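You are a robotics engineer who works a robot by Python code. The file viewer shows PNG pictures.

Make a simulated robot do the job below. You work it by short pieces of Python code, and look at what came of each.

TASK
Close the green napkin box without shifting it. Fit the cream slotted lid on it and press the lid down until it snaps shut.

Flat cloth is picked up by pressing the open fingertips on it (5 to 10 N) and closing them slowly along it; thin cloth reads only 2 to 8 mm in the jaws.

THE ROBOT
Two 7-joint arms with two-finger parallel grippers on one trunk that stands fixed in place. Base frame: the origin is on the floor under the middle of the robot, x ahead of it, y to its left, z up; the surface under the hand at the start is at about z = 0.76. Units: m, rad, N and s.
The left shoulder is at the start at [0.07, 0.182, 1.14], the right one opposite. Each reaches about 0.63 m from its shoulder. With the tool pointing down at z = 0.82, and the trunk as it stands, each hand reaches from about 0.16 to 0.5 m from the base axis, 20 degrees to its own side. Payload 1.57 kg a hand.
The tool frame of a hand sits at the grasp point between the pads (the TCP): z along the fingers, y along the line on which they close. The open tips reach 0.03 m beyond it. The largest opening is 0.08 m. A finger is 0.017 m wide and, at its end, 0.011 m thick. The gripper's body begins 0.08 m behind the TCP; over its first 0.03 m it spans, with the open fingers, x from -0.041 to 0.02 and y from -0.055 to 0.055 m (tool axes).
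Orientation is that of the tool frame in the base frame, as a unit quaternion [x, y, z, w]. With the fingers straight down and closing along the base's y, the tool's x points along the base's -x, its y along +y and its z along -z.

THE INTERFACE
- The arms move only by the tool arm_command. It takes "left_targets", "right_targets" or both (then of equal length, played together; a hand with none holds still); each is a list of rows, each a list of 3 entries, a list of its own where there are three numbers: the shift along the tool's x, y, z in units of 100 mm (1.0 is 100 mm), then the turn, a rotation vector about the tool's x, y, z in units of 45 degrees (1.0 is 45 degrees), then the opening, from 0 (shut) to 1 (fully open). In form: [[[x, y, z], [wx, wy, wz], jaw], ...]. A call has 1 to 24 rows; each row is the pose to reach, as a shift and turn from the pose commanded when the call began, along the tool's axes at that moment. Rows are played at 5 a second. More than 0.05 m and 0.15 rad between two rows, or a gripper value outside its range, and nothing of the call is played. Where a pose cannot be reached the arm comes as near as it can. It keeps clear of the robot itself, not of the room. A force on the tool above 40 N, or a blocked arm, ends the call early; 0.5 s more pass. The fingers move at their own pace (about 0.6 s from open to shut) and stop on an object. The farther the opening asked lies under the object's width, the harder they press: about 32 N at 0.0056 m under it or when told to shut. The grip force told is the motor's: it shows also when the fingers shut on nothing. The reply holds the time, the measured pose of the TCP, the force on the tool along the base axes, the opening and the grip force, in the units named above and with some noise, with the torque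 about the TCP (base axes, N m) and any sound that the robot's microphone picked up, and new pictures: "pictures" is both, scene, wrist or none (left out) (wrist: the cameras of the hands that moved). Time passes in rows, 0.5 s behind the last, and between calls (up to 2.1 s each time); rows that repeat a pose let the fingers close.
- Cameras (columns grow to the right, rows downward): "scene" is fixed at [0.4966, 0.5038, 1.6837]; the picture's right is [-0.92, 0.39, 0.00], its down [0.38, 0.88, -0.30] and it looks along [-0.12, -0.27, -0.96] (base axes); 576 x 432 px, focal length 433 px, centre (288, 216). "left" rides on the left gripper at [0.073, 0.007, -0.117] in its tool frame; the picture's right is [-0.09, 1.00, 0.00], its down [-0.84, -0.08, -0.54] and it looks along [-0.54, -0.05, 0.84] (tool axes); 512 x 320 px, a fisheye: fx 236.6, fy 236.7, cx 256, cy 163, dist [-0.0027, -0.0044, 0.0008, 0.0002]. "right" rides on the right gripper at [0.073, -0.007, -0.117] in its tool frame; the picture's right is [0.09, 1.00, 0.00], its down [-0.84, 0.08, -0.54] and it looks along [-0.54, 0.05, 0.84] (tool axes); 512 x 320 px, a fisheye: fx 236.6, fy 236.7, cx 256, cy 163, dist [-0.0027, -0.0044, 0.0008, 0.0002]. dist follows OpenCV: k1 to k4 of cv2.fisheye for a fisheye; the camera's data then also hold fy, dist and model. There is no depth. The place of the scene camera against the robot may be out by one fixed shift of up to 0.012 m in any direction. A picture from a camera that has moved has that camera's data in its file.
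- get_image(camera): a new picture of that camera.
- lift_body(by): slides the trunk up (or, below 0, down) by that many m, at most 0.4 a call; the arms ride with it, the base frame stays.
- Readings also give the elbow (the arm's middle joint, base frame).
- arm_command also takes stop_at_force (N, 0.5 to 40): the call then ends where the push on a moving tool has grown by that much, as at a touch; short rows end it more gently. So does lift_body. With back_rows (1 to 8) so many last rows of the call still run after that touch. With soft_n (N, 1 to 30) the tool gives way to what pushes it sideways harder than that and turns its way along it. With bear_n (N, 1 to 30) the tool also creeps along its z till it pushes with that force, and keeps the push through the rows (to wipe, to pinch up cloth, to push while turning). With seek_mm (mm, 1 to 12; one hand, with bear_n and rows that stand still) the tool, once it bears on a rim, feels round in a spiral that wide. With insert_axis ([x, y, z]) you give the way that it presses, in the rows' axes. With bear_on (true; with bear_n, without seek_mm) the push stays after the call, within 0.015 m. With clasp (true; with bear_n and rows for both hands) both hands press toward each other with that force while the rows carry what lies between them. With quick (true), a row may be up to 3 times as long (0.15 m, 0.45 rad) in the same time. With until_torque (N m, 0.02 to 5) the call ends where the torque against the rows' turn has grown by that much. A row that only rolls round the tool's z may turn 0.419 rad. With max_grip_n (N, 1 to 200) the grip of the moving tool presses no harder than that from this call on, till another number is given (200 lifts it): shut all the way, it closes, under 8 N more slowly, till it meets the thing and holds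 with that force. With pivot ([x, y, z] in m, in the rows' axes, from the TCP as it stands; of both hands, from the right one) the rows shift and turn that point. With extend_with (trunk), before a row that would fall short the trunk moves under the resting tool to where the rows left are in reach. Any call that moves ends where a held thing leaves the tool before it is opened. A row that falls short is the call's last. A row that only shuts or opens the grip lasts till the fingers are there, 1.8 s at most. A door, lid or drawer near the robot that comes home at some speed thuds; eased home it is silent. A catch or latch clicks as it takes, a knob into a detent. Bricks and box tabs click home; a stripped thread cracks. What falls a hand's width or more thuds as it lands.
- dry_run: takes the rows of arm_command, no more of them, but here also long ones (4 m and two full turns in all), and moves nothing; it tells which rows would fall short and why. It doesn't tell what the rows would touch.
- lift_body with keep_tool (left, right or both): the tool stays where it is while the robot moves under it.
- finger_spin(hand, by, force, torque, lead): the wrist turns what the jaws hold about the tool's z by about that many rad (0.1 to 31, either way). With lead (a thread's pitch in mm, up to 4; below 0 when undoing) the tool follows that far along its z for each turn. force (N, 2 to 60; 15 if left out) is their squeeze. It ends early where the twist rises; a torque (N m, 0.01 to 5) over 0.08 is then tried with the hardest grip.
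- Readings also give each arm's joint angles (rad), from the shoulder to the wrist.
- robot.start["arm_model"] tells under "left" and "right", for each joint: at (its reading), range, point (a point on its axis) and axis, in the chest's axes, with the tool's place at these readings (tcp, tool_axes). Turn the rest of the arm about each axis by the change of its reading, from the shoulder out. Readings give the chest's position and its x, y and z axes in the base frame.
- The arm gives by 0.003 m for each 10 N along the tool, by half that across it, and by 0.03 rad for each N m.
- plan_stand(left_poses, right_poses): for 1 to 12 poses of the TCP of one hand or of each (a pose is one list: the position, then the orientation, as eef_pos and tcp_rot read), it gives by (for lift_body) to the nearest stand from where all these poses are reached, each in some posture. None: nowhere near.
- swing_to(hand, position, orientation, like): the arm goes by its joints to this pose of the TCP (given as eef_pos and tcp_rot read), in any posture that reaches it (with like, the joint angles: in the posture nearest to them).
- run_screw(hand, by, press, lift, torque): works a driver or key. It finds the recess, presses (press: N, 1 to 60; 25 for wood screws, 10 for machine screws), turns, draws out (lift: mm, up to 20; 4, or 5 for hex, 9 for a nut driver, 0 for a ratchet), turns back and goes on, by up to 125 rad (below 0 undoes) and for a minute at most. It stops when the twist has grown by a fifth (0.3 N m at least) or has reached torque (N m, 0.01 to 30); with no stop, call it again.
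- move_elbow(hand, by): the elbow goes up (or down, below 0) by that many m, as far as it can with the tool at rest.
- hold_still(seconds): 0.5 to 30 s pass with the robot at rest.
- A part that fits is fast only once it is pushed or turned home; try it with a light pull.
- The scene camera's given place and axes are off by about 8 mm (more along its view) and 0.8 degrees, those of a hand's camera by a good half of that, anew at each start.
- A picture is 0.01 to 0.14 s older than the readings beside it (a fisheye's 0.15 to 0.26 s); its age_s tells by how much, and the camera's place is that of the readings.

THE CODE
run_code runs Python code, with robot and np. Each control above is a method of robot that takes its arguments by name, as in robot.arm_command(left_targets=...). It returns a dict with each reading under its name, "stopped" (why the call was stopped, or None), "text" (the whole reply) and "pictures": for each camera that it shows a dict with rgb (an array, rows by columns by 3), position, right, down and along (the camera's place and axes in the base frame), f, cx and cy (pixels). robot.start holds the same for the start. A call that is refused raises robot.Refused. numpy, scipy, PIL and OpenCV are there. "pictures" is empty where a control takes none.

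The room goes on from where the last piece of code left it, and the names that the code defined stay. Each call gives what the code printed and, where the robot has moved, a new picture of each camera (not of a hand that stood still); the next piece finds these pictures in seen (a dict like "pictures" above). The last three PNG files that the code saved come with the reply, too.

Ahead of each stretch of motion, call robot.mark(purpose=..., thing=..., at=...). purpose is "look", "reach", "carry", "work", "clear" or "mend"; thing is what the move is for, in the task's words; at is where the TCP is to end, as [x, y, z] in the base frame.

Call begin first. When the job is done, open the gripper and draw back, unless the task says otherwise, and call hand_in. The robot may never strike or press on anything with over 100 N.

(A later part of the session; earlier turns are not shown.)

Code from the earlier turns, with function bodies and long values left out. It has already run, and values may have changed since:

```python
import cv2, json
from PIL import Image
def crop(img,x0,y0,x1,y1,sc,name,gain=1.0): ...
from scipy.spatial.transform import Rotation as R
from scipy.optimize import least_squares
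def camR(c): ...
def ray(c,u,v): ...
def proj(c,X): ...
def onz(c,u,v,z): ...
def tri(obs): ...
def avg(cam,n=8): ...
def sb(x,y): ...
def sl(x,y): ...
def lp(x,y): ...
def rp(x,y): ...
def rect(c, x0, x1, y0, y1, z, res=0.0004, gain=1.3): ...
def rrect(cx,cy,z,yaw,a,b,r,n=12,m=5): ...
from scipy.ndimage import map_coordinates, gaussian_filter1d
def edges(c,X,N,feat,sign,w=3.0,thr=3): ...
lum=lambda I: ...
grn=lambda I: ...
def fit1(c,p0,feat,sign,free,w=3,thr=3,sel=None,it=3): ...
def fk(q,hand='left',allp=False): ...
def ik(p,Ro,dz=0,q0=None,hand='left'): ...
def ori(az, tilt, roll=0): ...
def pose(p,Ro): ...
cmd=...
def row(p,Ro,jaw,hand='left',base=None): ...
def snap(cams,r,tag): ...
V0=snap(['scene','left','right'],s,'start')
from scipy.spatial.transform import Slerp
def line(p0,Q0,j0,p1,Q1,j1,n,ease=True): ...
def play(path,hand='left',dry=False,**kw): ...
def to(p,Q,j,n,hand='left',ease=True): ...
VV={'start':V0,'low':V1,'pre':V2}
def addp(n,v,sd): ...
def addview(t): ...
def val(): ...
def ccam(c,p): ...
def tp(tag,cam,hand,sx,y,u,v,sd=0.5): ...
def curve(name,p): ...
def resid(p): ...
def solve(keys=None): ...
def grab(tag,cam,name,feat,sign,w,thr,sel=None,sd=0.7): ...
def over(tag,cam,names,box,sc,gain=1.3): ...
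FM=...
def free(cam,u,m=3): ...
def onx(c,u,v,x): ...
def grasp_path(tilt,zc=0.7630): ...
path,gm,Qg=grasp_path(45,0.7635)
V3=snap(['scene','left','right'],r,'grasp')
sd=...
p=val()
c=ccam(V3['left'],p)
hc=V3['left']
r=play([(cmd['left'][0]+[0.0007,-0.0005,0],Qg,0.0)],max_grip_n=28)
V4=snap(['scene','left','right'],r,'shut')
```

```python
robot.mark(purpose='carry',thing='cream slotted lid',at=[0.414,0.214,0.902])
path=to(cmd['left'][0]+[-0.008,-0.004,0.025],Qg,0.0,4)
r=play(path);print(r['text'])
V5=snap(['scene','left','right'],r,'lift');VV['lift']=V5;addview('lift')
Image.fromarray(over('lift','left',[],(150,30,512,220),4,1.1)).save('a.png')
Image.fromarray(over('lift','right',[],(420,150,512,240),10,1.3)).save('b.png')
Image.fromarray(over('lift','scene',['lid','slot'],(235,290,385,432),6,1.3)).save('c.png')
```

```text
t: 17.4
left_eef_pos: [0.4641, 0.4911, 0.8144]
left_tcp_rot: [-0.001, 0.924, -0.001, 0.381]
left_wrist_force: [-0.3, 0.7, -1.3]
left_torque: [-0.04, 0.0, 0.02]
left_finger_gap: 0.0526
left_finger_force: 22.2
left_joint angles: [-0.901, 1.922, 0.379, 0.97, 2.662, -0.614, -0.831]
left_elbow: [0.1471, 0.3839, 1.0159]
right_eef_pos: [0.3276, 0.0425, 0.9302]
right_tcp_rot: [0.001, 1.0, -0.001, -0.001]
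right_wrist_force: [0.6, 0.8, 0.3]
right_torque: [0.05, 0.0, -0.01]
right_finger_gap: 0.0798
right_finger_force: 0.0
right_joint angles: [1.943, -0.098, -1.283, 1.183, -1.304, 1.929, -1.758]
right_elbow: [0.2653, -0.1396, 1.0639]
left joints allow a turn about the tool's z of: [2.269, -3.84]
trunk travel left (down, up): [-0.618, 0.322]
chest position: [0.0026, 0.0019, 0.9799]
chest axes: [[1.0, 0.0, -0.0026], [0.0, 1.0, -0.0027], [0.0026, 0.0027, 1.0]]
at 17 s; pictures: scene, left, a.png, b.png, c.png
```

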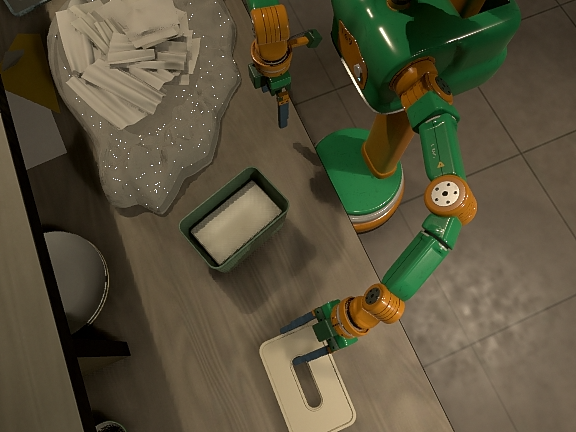

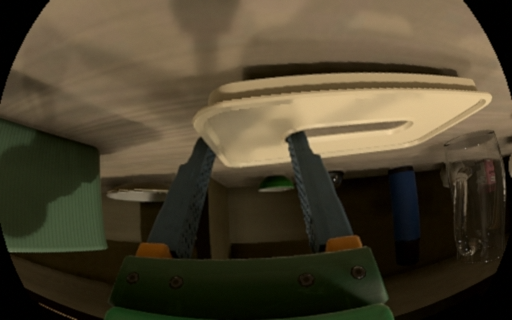

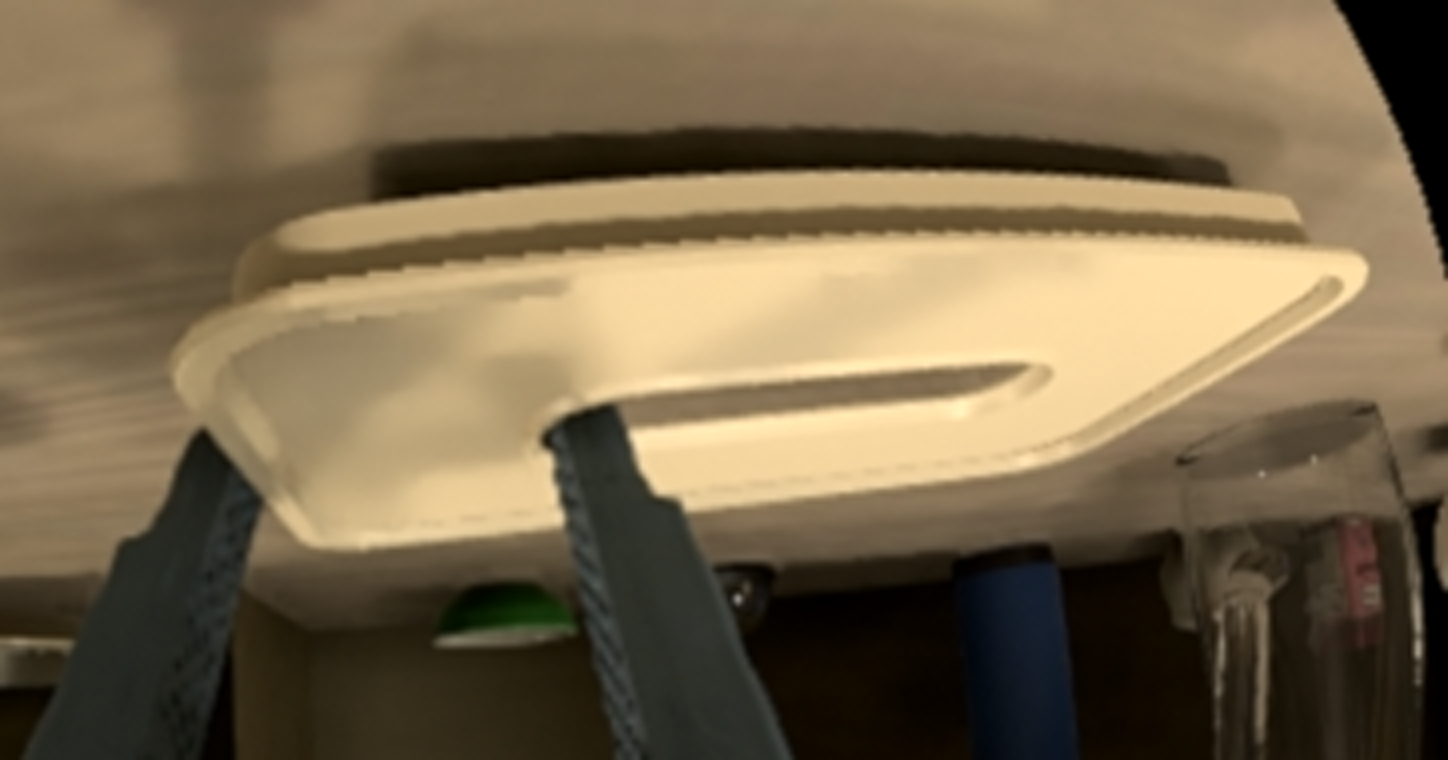

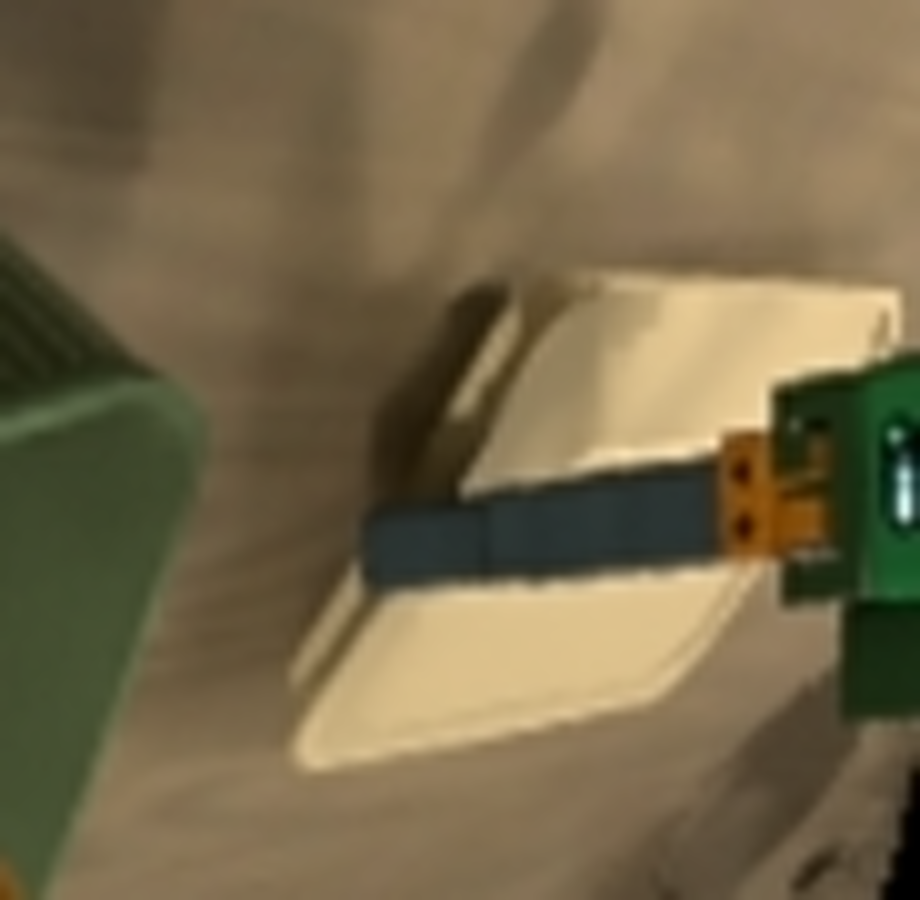

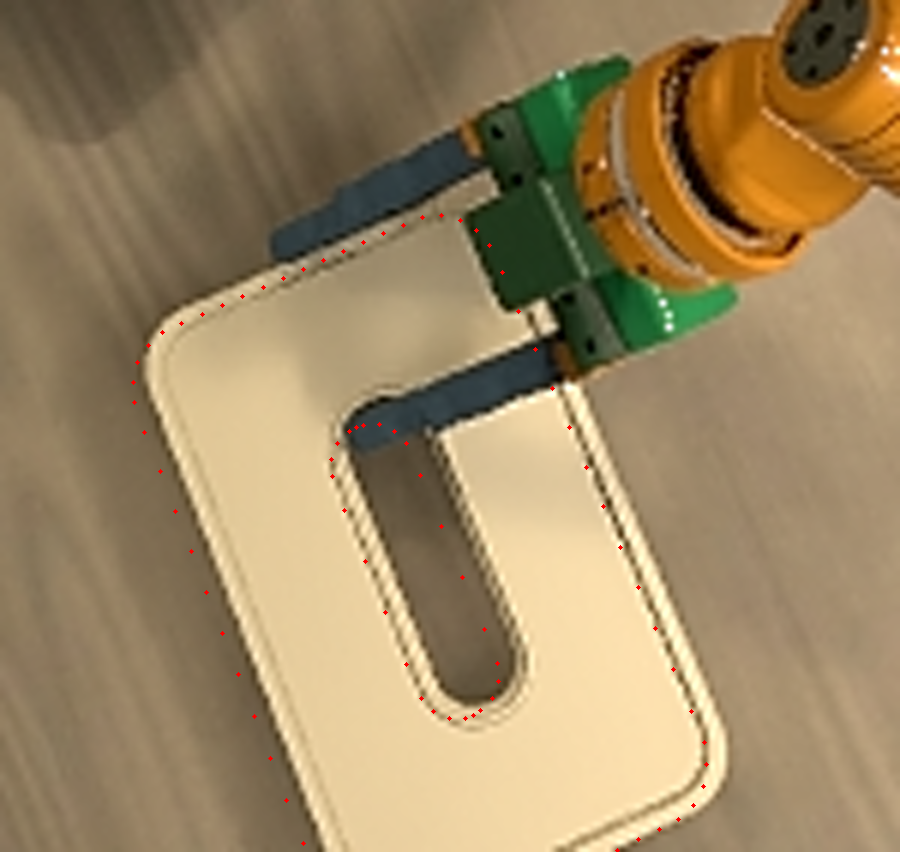

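```python
p=val()
LA,LB,LR=0.1021,0.0654,0.0209
def lidcurves():
    return {'top':rrect(0,0,0,0,LA,LB,LR,n=20,m=6),'bot':rrect(0,0,-0.002,0,LA-0.0003,LB-0.0003,LR,n=20,m=6),
            'foot':rrect(0,0,-0.0152,0,LA-0.0085,LB-0.0085,0.013,n=20,m=4)}
LC=lidcurves()
def fingermask(V,cam,gap):
    hc=V['left']; c=ccam(V[cam],p); polys=[]
    for sy in(-1,1):
        X=[hc['tcp']+hc['rot']@np.array([x,sy*(gap/2+y),z]) for z,w,t in((0.031,0.009,0.012),(0.005,0.0095,0.016),(-0.075,0.012,0.022)) for x in(-w,w) for y in(0,t)]
        polys.append(cv2.convexHull(proj(c,np.array(X)).astype(np.float32)))
    if cam!='left':
        X=[hc['tcp']+hc['rot']@np.array([x,y,z]) for x in(-.043,.03) for y in(-.06,.06) for z in(-.07,-.2)]
        polys.append(cv2.convexHull(proj(c,np.array(X)).astype(np.float32)))
    if cam=='right': polys.append(FM['right'][0])
    return lambda u: all(cv2.pointPolygonTest(q,(float(u[0]),float(u[1])),True)<-2.5 for q in polys)
def fitlid(V,pos,Q,cams=('left','scene','right'),ws=(5,3,2,1.5),extra=None):
    gap=V['left']['read']['left_finger_gap']; x=np.zeros(6)
    C={k:ccam(V[k],p) for k in cams}; M={k:fingermask(V,k,gap) for k in cams}
    def W(x,n):
        Q2=R.from_rotvec(x[3:]).as_matrix()@Q; return LC[n][0]@Q2.T+pos+x[:3],LC[n][1]@Q2.T
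    for w in ws:
        obs=[]
        for k in cams:
            for n in (('top','bot','foot') if k=='left' else ('top','bot') if k=='right' else ('top',)):
                X,N=W(x,n); v=C[k]['position']-X; f=(v*N).sum(1)/np.linalg.norm(v,axis=1)
                E=edges(C[k],X,N,lum,-1,w if k=='left' else min(w,2.5),5)
                E=[e for e in E if M[k](e[1]) and (k=='scene' or (f[e[0]]<0 if n=='top' else f[e[0]]>(0.45 if n=='foot' else 0.1))) and (extra is None or extra(k,n,e))]
                if E: obs.append((k,n,[e[0] for e in E],np.array([e[1] for e in E]),np.array([e[2] for e in E])))
        def res(x): return np.concatenate([((proj(C[k],W(x,n)[0][I])-U)*Nn).sum(1) for k,n,I,U,Nn in obs])
        rr=least_squares(res,x,loss='cauchy',f_scale=max(0.4,w/4),x_scale=0.001);x=rr.x
    return pos+x[:3],R.from_rotvec(x[3:]).as_matrix()@Q,obs,np.median(abs(rr.fun))
def showlid(V,cam,f,box,sc,gain=1.2,more=()):
    c=ccam(V[cam],p); x0,y0,x1,y1=box
    im=cv2.resize(np.clip(c['rgb'][y0:y1,x0:x1]*gain,0,255).astype(np.uint8),None,fx=sc,fy=sc,interpolation=cv2.INTER_CUBIC)
    for k,n,I,U,Nn in f[2]:
        if k==cam:
            for q in U: cv2.circle(im,tuple(int(x) for x in (q-[x0,y0])*sc),2,(0,80,255),-1)
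            for q in proj(c,LC[n][0][I]@f[1].T+f[0]): cv2.circle(im,tuple(int(x) for x in (q-[x0,y0])*sc),1,(255,0,0),-1)
    for X in more:
        for q in proj(c,X): cv2.circle(im,tuple(int(x) for x in (q-[x0,y0])*sc),2,(255,0,255),-1)
    return im
def inhand(V,f):
    hc=V['left']; return Qg@hc['rot'].T@(f[0]-hc['tcp']),R.from_matrix(Qg@hc['rot'].T@f[1]).as_euler('ZYX',degrees=True)
Ql=R.from_euler('z',p['lid'][3]).as_matrix()
f3=fitlid(V3,p['lid'][:3],Ql); f4=fitlid(V4,p['lid'][:3],Ql)
f5=fitlid(V5,p['lid'][:3]+[-0.008,-0.004,0.018],R.from_euler('x',-3,degrees=True).as_matrix()@Ql)
V5b=snap(['scene','left','right'],r,'lift2'); f5b=fitlid(V5b,f5[0],f5[1])
print(robot.get_image(camera='left')['taken'])
for V,f in((V3,f3),(V4,f4),(V5,f5),(V5b,f5b)): print(f[0],R.from_matrix(f[1]).as_euler('ZYX',degrees=True),f[3],inhand(V,f))
Image.fromarray(np.vstack([showlid(V,'left',f,(150,60,512,180),4) for V,f in((V3,f3),(V5,f5),(V5b,f5b))])).save('a.png')
```

```text
[0.4871 0.5695 0.7758] [89.8234  0.0409  0.2147] 0.19303911702697912 (array([ 0.0169,  0.0732, -0.0135]), array([89.9551, -0.2769,  0.1376]))
[0.4877 0.5705 0.7756] [89.3467  0.0581  0.1302] 0.19732111446564257 (array([ 0.0149,  0.0748, -0.0173]), array([89.5072,  0.8687,  0.1503]))
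[0.4803 0.5669 0.7946] [89.5202  2.9734  0.0795] 0.1798737493098434 (array([ 0.0163,  0.0758, -0.0196]), array([89.4489,  2.8219, -0.1029]))
[0.4803 0.5669 0.7945] [89.5378  2.967   0.0807] 0.19293595370873956 (array([ 0.0163,  0.0758, -0.0196]), array([89.4665,  2.8156, -0.1018]))
at 17 s; pictures: a.png
```

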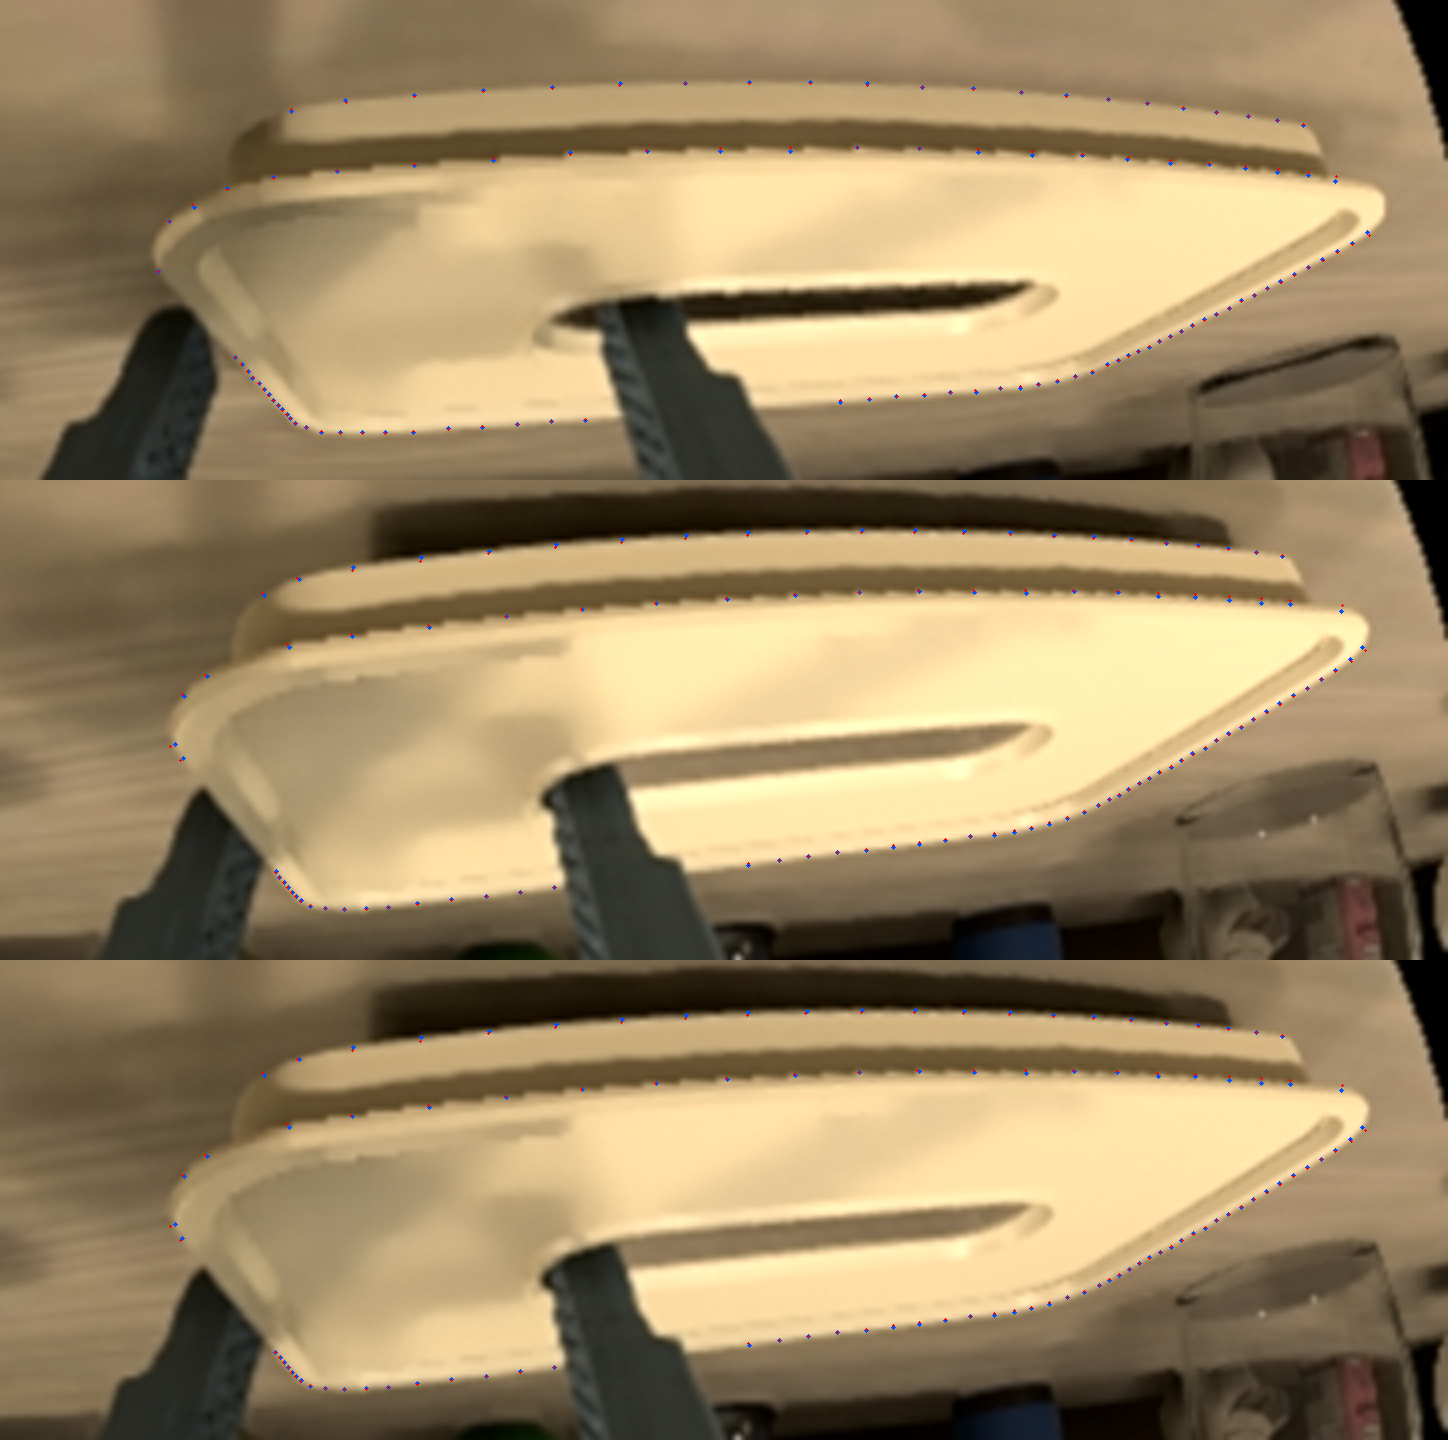

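```python
r=robot.hold_still(seconds=1.5);print(r['t'],r['left_finger_gap'],r['left_finger_force'],r['left_wrist_force'],r['left_torque'],r['left_eef_pos'])
V5b=snap(['scene','left','right'],r,'lift2'); f5b=fitlid(V5b,f5[0],f5[1])
for V,f in((V5,f5),(V5b,f5b)): print(f[0],R.from_matrix(f[1]).as_euler('ZYX',degrees=True),f[3],inhand(V,f))
Image.fromarray(cv2.resize(np.clip(128+3*(V5b['left']['rgb']-V5['left']['rgb']),0,255).astype(np.uint8),None,fx=2,fy=2)).save('a.png')
```

```text
18.9 0.0526 22.5 [0.5, 0.5, -0.2] [-0.04, 0.03, 0.02] [0.4642, 0.4912, 0.8143]
[0.4803 0.5669 0.7946] [89.5202  2.9734  0.0795] 0.1798737493098434 (array([ 0.0163,  0.0758, -0.0196]), array([89.4489,  2.8219, -0.1029]))
[0.4805 0.5671 0.7944] [89.4359  2.958   0.0688] 0.19368217973975216 (array([ 0.0163,  0.0759, -0.0197]), array([89.4705,  2.8503, -0.1141]))
at 19 s; pictures: scene, a.png
```

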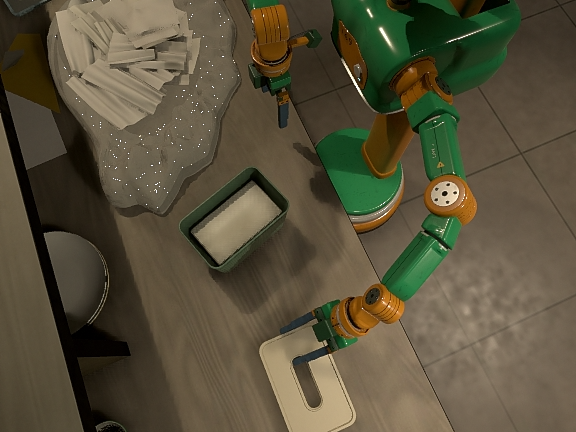

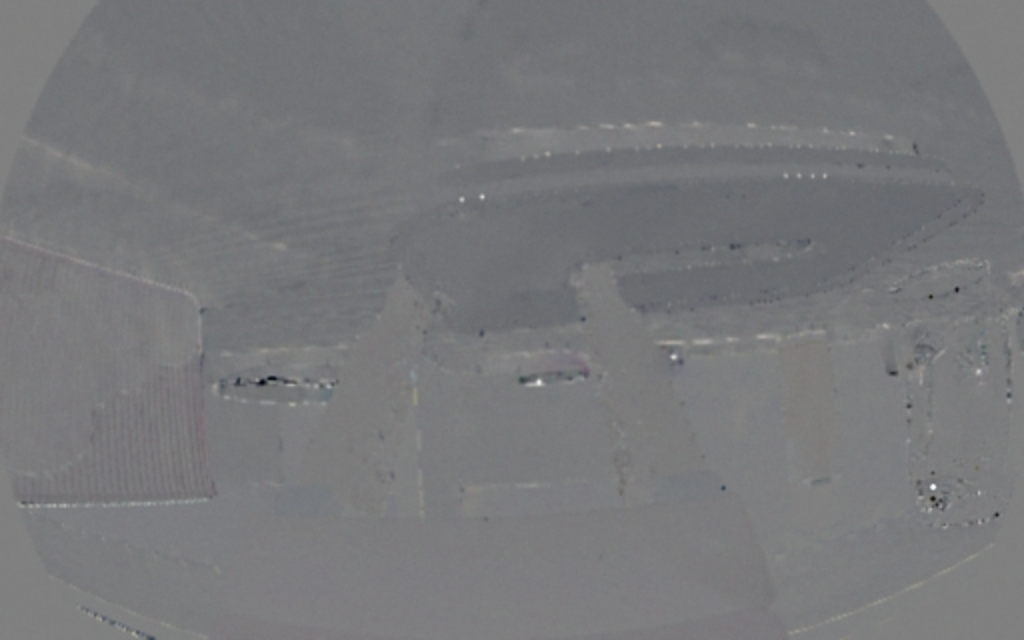

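```python
hc=V5b['left']; lp_t=hc['rot'].T@(f5b[0]-hc['tcp']); lQ_t=hc['rot'].T@f5b[1]
Qb=R.from_euler('z',p['box'][3]).as_matrix()
Qp=Qb@lQ_t.T; hov=np.array([p['box'][0],p['box'][1],0.882+0.0152+0.014])-Qp@lp_t
off=cmd['left'][0]-hc['tcp'];print(hov,off)
p0=cmd['left'][0].copy(); p3=hov+0.5*off
p1=np.array([0.43,0.48,0.945]);p2=np.array([0.405,0.30,0.975])
sl_=Slerp([0,1],R.from_matrix([cmd['left'][1],Qp]));path=[];n=20
for i in range(1,n+1):
    t=i/n; t=0.3*t+0.7*(3*t*t-2*t**3)
    q=(1-t)**3*p0+3*(1-t)**2*t*p1+3*(1-t)*t*t*p2+t**3*p3
    Q=sl_(min(t,1)).as_matrix();path.append((q,Q,0.0))
    X=(np.vstack([LC['foot'][0],LC['bot'][0]])@lQ_t.T+lp_t)@Q.T+q
    B=(X-p['box'][:3])@Qb; dd=np.linalg.norm(np.maximum(np.c_[abs(B[:,0])-0.101,abs(B[:,1])-0.064,B[:,2]],0),axis=1).min()
    print(i,q,round(dd,3),round(X[:,0].max(),3))
print(play(path,dry=True))
```

```text
[0.4104 0.2135 0.9271] [0.0037 0.0008 0.0012]
1 [0.4657 0.4911 0.8231] 0.151 0.552
2 [0.4624 0.489  0.834 ] 0.147 0.554
3 [0.4583 0.4852 0.8472] 0.142 0.557
4 [0.4536 0.4789 0.8619] 0.135 0.56
5 [0.4484 0.4699 0.8771] 0.125 0.564
6 [0.443  0.4577 0.8921] 0.112 0.568
7 [0.4376 0.4423 0.9062] 0.096 0.573
8 [0.4324 0.424  0.9189] 0.08 0.577
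9 [0.4275 0.4033 0.9295] 0.064 0.581
10 [0.4232 0.3807 0.9379] 0.049 0.585
11 [0.4194 0.3572 0.9439] 0.036 0.588
12 [0.4163 0.3335 0.9475] 0.035 0.591
13 [0.414  0.3105 0.9488] 0.035 0.594
14 [0.4124 0.2889 0.9481] 0.034 0.596
15 [0.4114 0.2694 0.9458] 0.032 0.598
16 [0.411  0.2525 0.9424] 0.029 0.599
17 [0.4111 0.2385 0.9383] 0.025 0.6
18 [0.4114 0.2274 0.9341] 0.021 0.601
19 [0.4119 0.2192 0.9304] 0.017 0.602
20 [0.4123 0.2139 0.9277] 0.015 0.602
every row is in reach
at 19 s; pictures: scene
```

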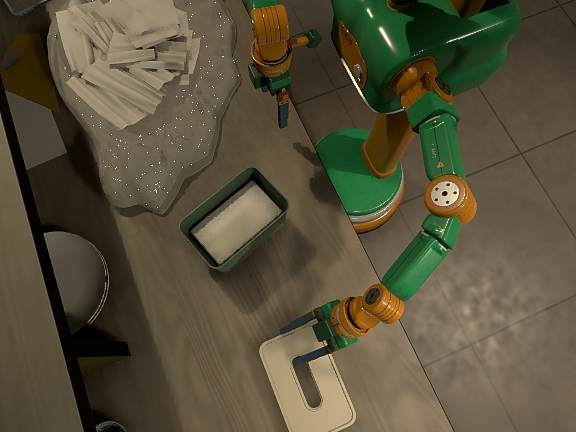

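```python
robot.mark(purpose='carry',thing='cream slotted lid',at=[0.4104,0.2135,0.902])
r=play(path);print(r['text'])
V6=snap(['scene','left','right'],r,'hover');VV['hover']=V6;addview('hover');p=val()
hc=V6['left'];f6=fitlid(V6,hc['tcp']+hc['rot']@lp_t,hc['rot']@lQ_t,ws=(3,2,1.5))
print(f6[0],R.from_matrix(f6[1]).as_euler('ZYX',degrees=True),f6[3],inhand(V6,f6),p['box'],np.degrees(p['box'][3]))
BX=[curve('box',p)[0]]
Image.fromarray(showlid(V6,'left',f6,(150,20,512,190),4,more=BX)).save('a.png')
Image.fromarray(showlid(V6,'right',f6,(320,140,500,270),7,1.5,more=BX)).save('b.png')
Image.fromarray(showlid(V6,'scene',f6,(160,150,310,300),7,more=BX)).save('c.png')
```

```text
t: 23.9
left_eef_pos: [0.4112, 0.2147, 0.927]
left_tcp_rot: [0.542, 0.749, -0.202, 0.324]
left_wrist_force: [0.2, 0.1, 0.3]
left_torque: [-0.03, -0.01, -0.01]
left_finger_gap: 0.0526
left_finger_force: 22.3
left_joint angles: [-0.623, 2.049, 0.681, 1.47, 2.632, -1.196, -1.175]
left_elbow: [0.1496, 0.3683, 1.0608]
right_eef_pos: [0.3276, 0.0424, 0.9302]
right_tcp_rot: [0.0, 1.0, -0.001, -0.001]
right_wrist_force: [0.5, 0.0, 0.6]
right_torque: [0.01, -0.02, 0.02]
right_finger_gap: 0.0798
right_finger_force: 0.0
right_joint angles: [1.944, -0.101, -1.283, 1.18, -1.304, 1.929, -1.758]
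right_elbow: [0.2695, -0.1411, 1.0652]
left joints allow a turn about the tool's z of: [1.92, -4.189]
trunk travel left (down, up): [-0.618, 0.322]
chest position: [0.0024, 0.0029, 0.9801]
chest axes: [[1.0, 0.0, -0.0027], [0.0, 1.0, -0.002], [0.0027, 0.002, 1.0]]
[0.4885 0.225  0.9111] [19.0751 -0.1799 -0.2816] 0.10553263347704438 (array([ 0.016 ,  0.0755, -0.0195]), array([89.6991,  2.6044, -0.4851])) [0.4883 0.2237 0.882  0.3298] 18.898047481091705
at 24 s; pictures: scene, left, a.png, b.png, c.png
```

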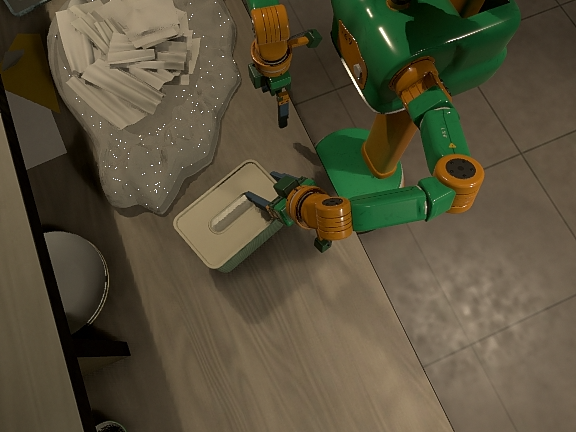

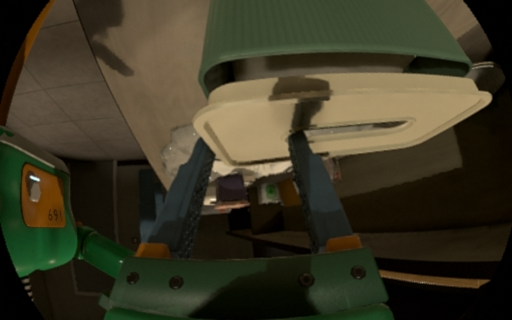

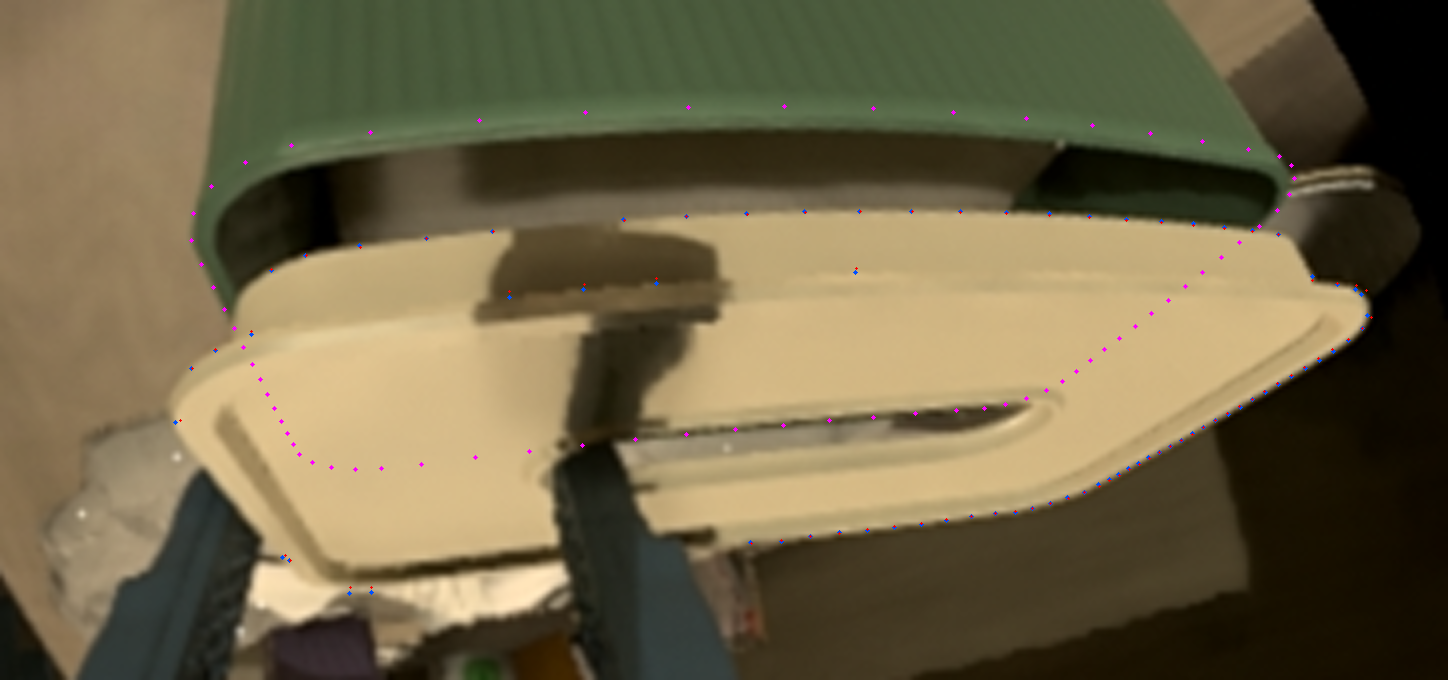

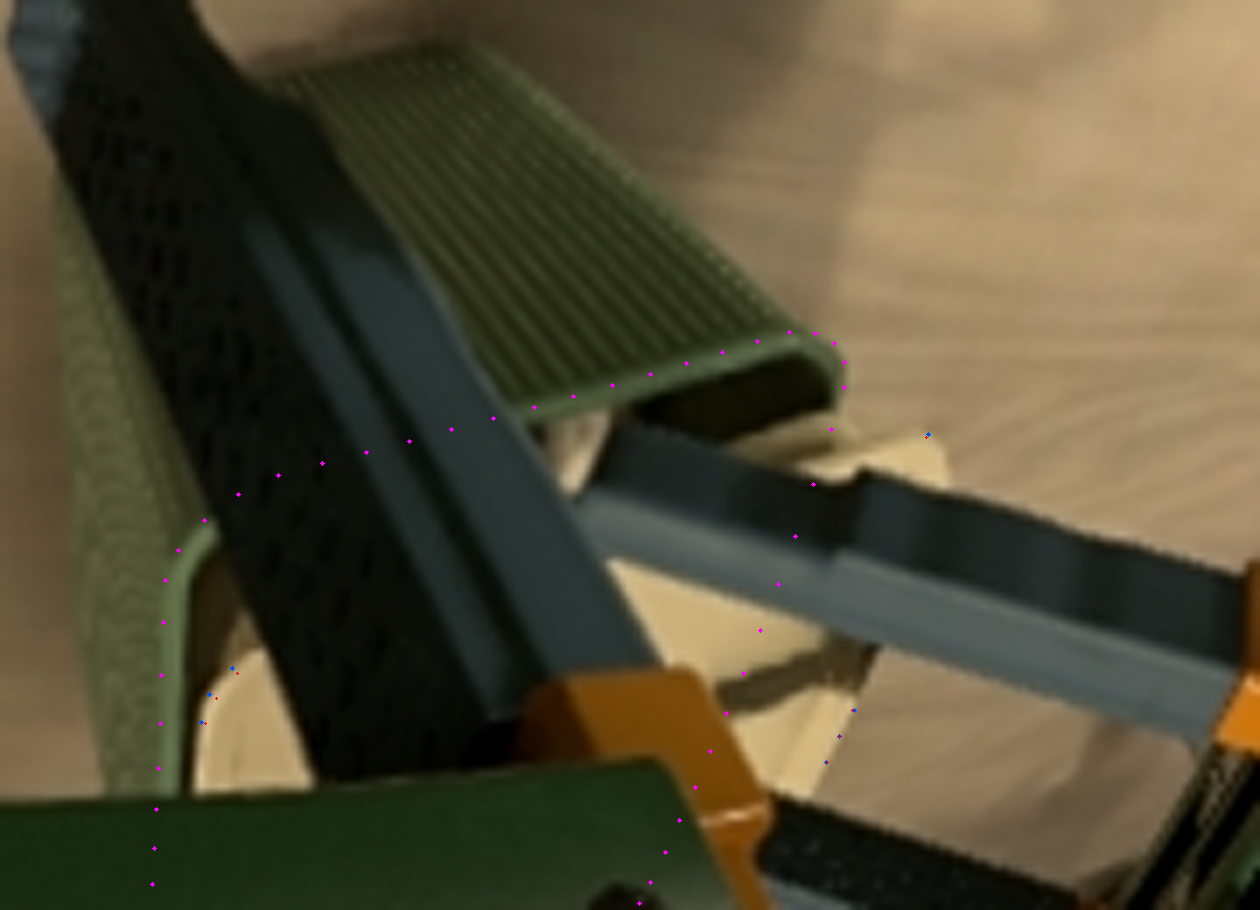

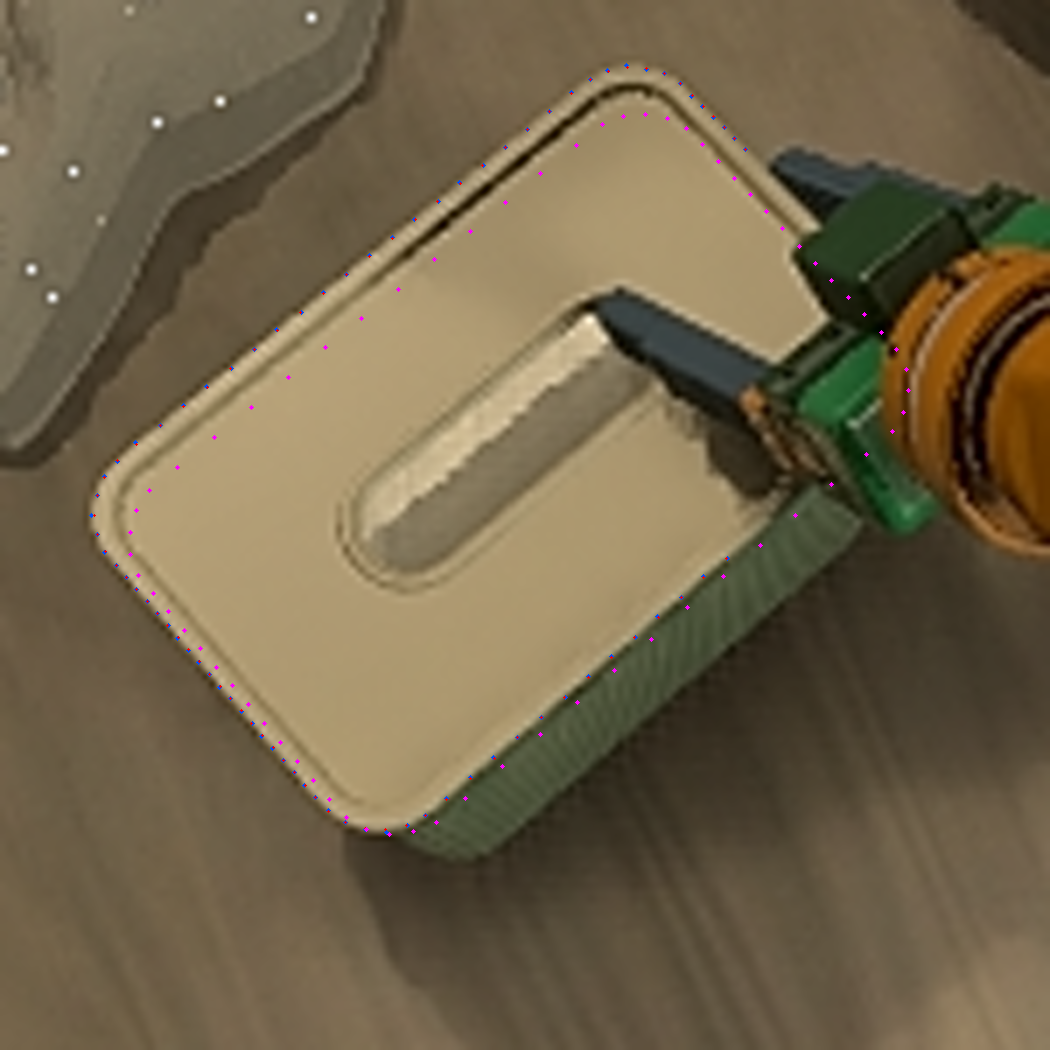

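```python
G=lambda I:I[...,1]
bi=np.array([*p['box'],0.0965,0.0595,0.016])
srcs=[(ccam(V6['left'],p),lambda u,n:(u[1]<92 and u[0]<215) or (u[1]<74) and not 238<u[0]<268),
      (ccam(V6['right'],p),lambda u,n:(410<u[0]<440 and u[1]<200) or (u[0]<350 and 218<u[1]<252)),
      (ccam(V0['scene'],p),lambda u,n:n[1]<0.9)]
for w in (3,2,1.5):
    X,N=rrect(*bi,n=20);obs=[]
    for k,(c,sel) in enumerate(srcs):
        E=[e for e in edges(c,X,N,G,1,w if k<2 else 1.2,3) if sel(e[1],N[e[0]])]
        obs.append((c,[e[0] for e in E],np.array([e[1] for e in E]),np.array([e[2] for e in E])))
    rr=least_squares(lambda x:np.concatenate([((proj(c,rrect(*x,n=20)[0][I])-U)*Nn).sum(1) for c,I,U,Nn in obs]),bi,loss='cauchy',f_scale=0.5,x_scale=0.001);bi=rr.x
    print(bi,np.degrees(bi[3]),np.median(abs(rr.fun)),[len(o[1]) for o in obs])
# rim ridge in the scene picture
c=ccam(V0['scene'],p);br=np.array([*p['box'],0.0985,0.0615,0.018]);F=G(c['rgb'])
for it in range(3):
    X,N=rrect(*br,n=20);uv=proj(c,X);n=proj(c,X+1e-4*N)-uv;n/=np.linalg.norm(n,axis=1)[:,None];ss=np.arange(-1.2,1.21,0.05);I=[];U=[]
    for i in range(len(X)):
        q=uv[i]+ss[:,None]*n[i];pr=map_coordinates(F,[q[:,1]-.5,q[:,0]-.5],order=3);j=pr.argmax()
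        if 0<j<len(ss)-1:I.append(i);U.append(q[j])
    fr=[0,1,3,4,5,6]
    def rs(x):
        b=br.copy();b[fr]=x;return ((proj(c,rrect(*b,n=20)[0][I])-U)*n[I]).sum(1)
    rr=least_squares(rs,br[fr],loss='cauchy',f_scale=.3,x_scale=.001);br[fr]=rr.x
print('ridge',br,np.degrees(br[3]),len(I),np.median(abs(rr.fun)))
Image.fromarray(showlid(V6,'left',f6,(180,30,512,130),4.5,more=[rrect(*bi,n=20)[0]])).save('a.png')
```

```text
[0.4882 0.2232 0.8829 0.3229 0.097  0.0597 0.0181] 18.49794790734275 0.13647278158515966 [32, 21, 78]
[0.4882 0.2232 0.8831 0.3231 0.097  0.0598 0.0179] 18.51470522779448 0.11838645351541213 [29, 19, 78]
[0.4882 0.2232 0.883  0.3232 0.097  0.0598 0.0178] 18.518733119435584 0.11150959790992798 [29, 20, 78]
ridge [0.4883 0.2229 0.882  0.328  0.0985 0.0615 0.0189] 18.792237915599124 95 0.049842244859857894
at 24 s; pictures: a.png
```

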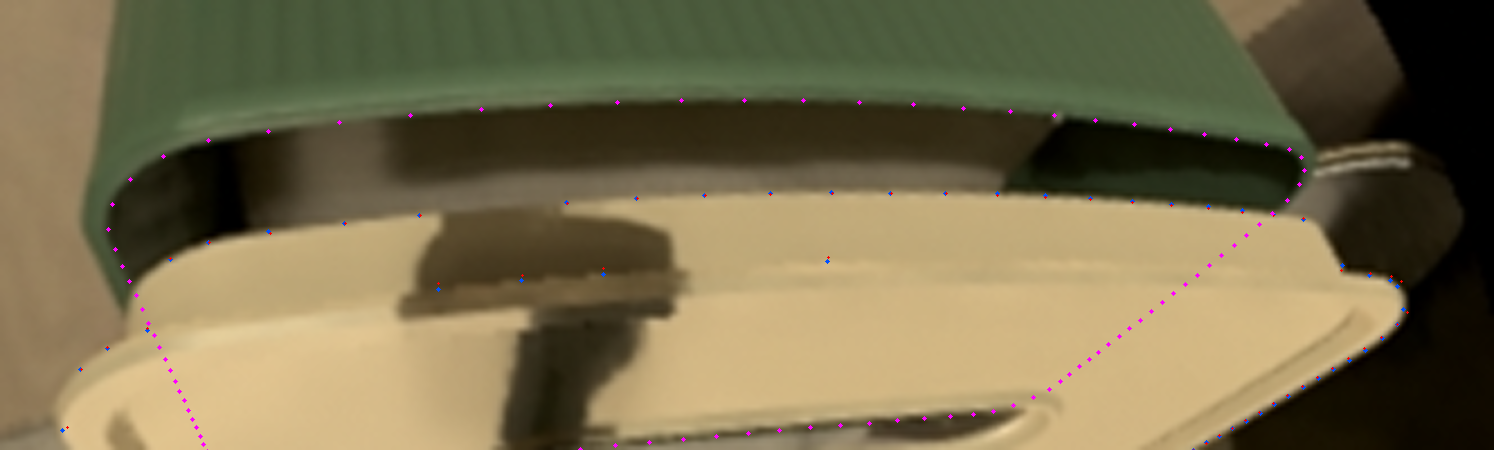

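```python
Bc=np.array([0.4882,0.2231,0.8825]);Byaw=np.radians(18.7);Qb=R.from_euler('z',Byaw).as_matrix()
dR=Qb@f6[1].T; hc=V6['left']
def tcp_for(z): return cmd0[0]+(np.array([Bc[0],Bc[1],z])+dR@(hc['tcp']-f6[0]))-hc['tcp']
cmd0=[cmd['left'][0].copy(),cmd['left'][1].copy()];Qp=dR@cmd0[1]
path=[(tcp_for(z),Qp,0.0) for z in (0.908,0.904,0.900,0.897,0.8945,0.892,0.890,0.888,0.8865,0.885)]
d=play(path,dry=True);print(d)
if d.startswith('every'):
    r=play(path,stop_at_force=3);print(r['text'])
    V7=snap(['scene','left','right'],r,'set');VV['set']=V7;addview('set');p=val()
    hc=V7['left'];f7=fitlid(V7,hc['tcp']+hc['rot']@lp_t,hc['rot']@lQ_t,ws=(4,3,2,1.5))
    print(f7[0],R.from_matrix(f7[1]).as_euler('ZYX',degrees=True),f7[3],inhand(V7,f7))
    Image.fromarray(showlid(V7,'left',f7,(150,20,512,190),4,more=BX)).save('a.png')
    Image.fromarray(showlid(V7,'right',f7,(320,140,500,270),7,1.5,more=BX)).save('b.png')
    Image.fromarray(showlid(V7,'scene',f7,(160,150,310,300),7,more=BX)).save('c.png')
```

```text
every row is in reach
t: 26.6
left_eef_pos: [0.4091, 0.2138, 0.9041]
left_tcp_rot: [0.545, 0.746, -0.202, 0.325]
left_wrist_force: [0.5, 0.3, 2.7]
left_torque: [-0.04, -0.1, 0.01]
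left_finger_gap: 0.0526
left_finger_force: 21.9
left_joint angles: [-0.675, 2.019, 0.67, 1.515, 2.616, -1.127, -1.215]
left_elbow: [0.1497, 0.3714, 1.0547]
right_eef_pos: [0.3263, 0.0431, 0.9299]
right_tcp_rot: [0.0, 1.0, -0.001, -0.001]
right_wrist_force: [0.2, -0.3, 0.0]
right_torque: [-0.03, 0.05, 0.01]
right_finger_gap: 0.0798
right_finger_force: 0.0
right_joint angles: [1.944, -0.101, -1.283, 1.178, -1.306, 1.929, -1.759]
right_elbow: [0.2695, -0.1411, 1.0652]
left joints allow a turn about the tool's z of: [1.92, -4.363]
trunk travel left (down, up): [-0.617, 0.323]
chest position: [0.002, 0.0027, 0.9801]
chest axes: [[1.0, 0.0, -0.0022], [0.0, 1.0, -0.0018], [0.0022, 0.0018, 1.0]]
stopped in row 10 (left hand): the force on the tool changed by as much as was asked; the commanded pose now lies on the row's line, as far along as the tool got
[0.4885 0.2229 0.8875] [18.4211  0.0808 -0.0756] 0.13186227546088705 (array([ 0.0172,  0.0771, -0.0207]), array([89.4639,  3.1104, -0.1863]))
at 27 s; pictures: scene, left, a.png, b.png, c.png
```

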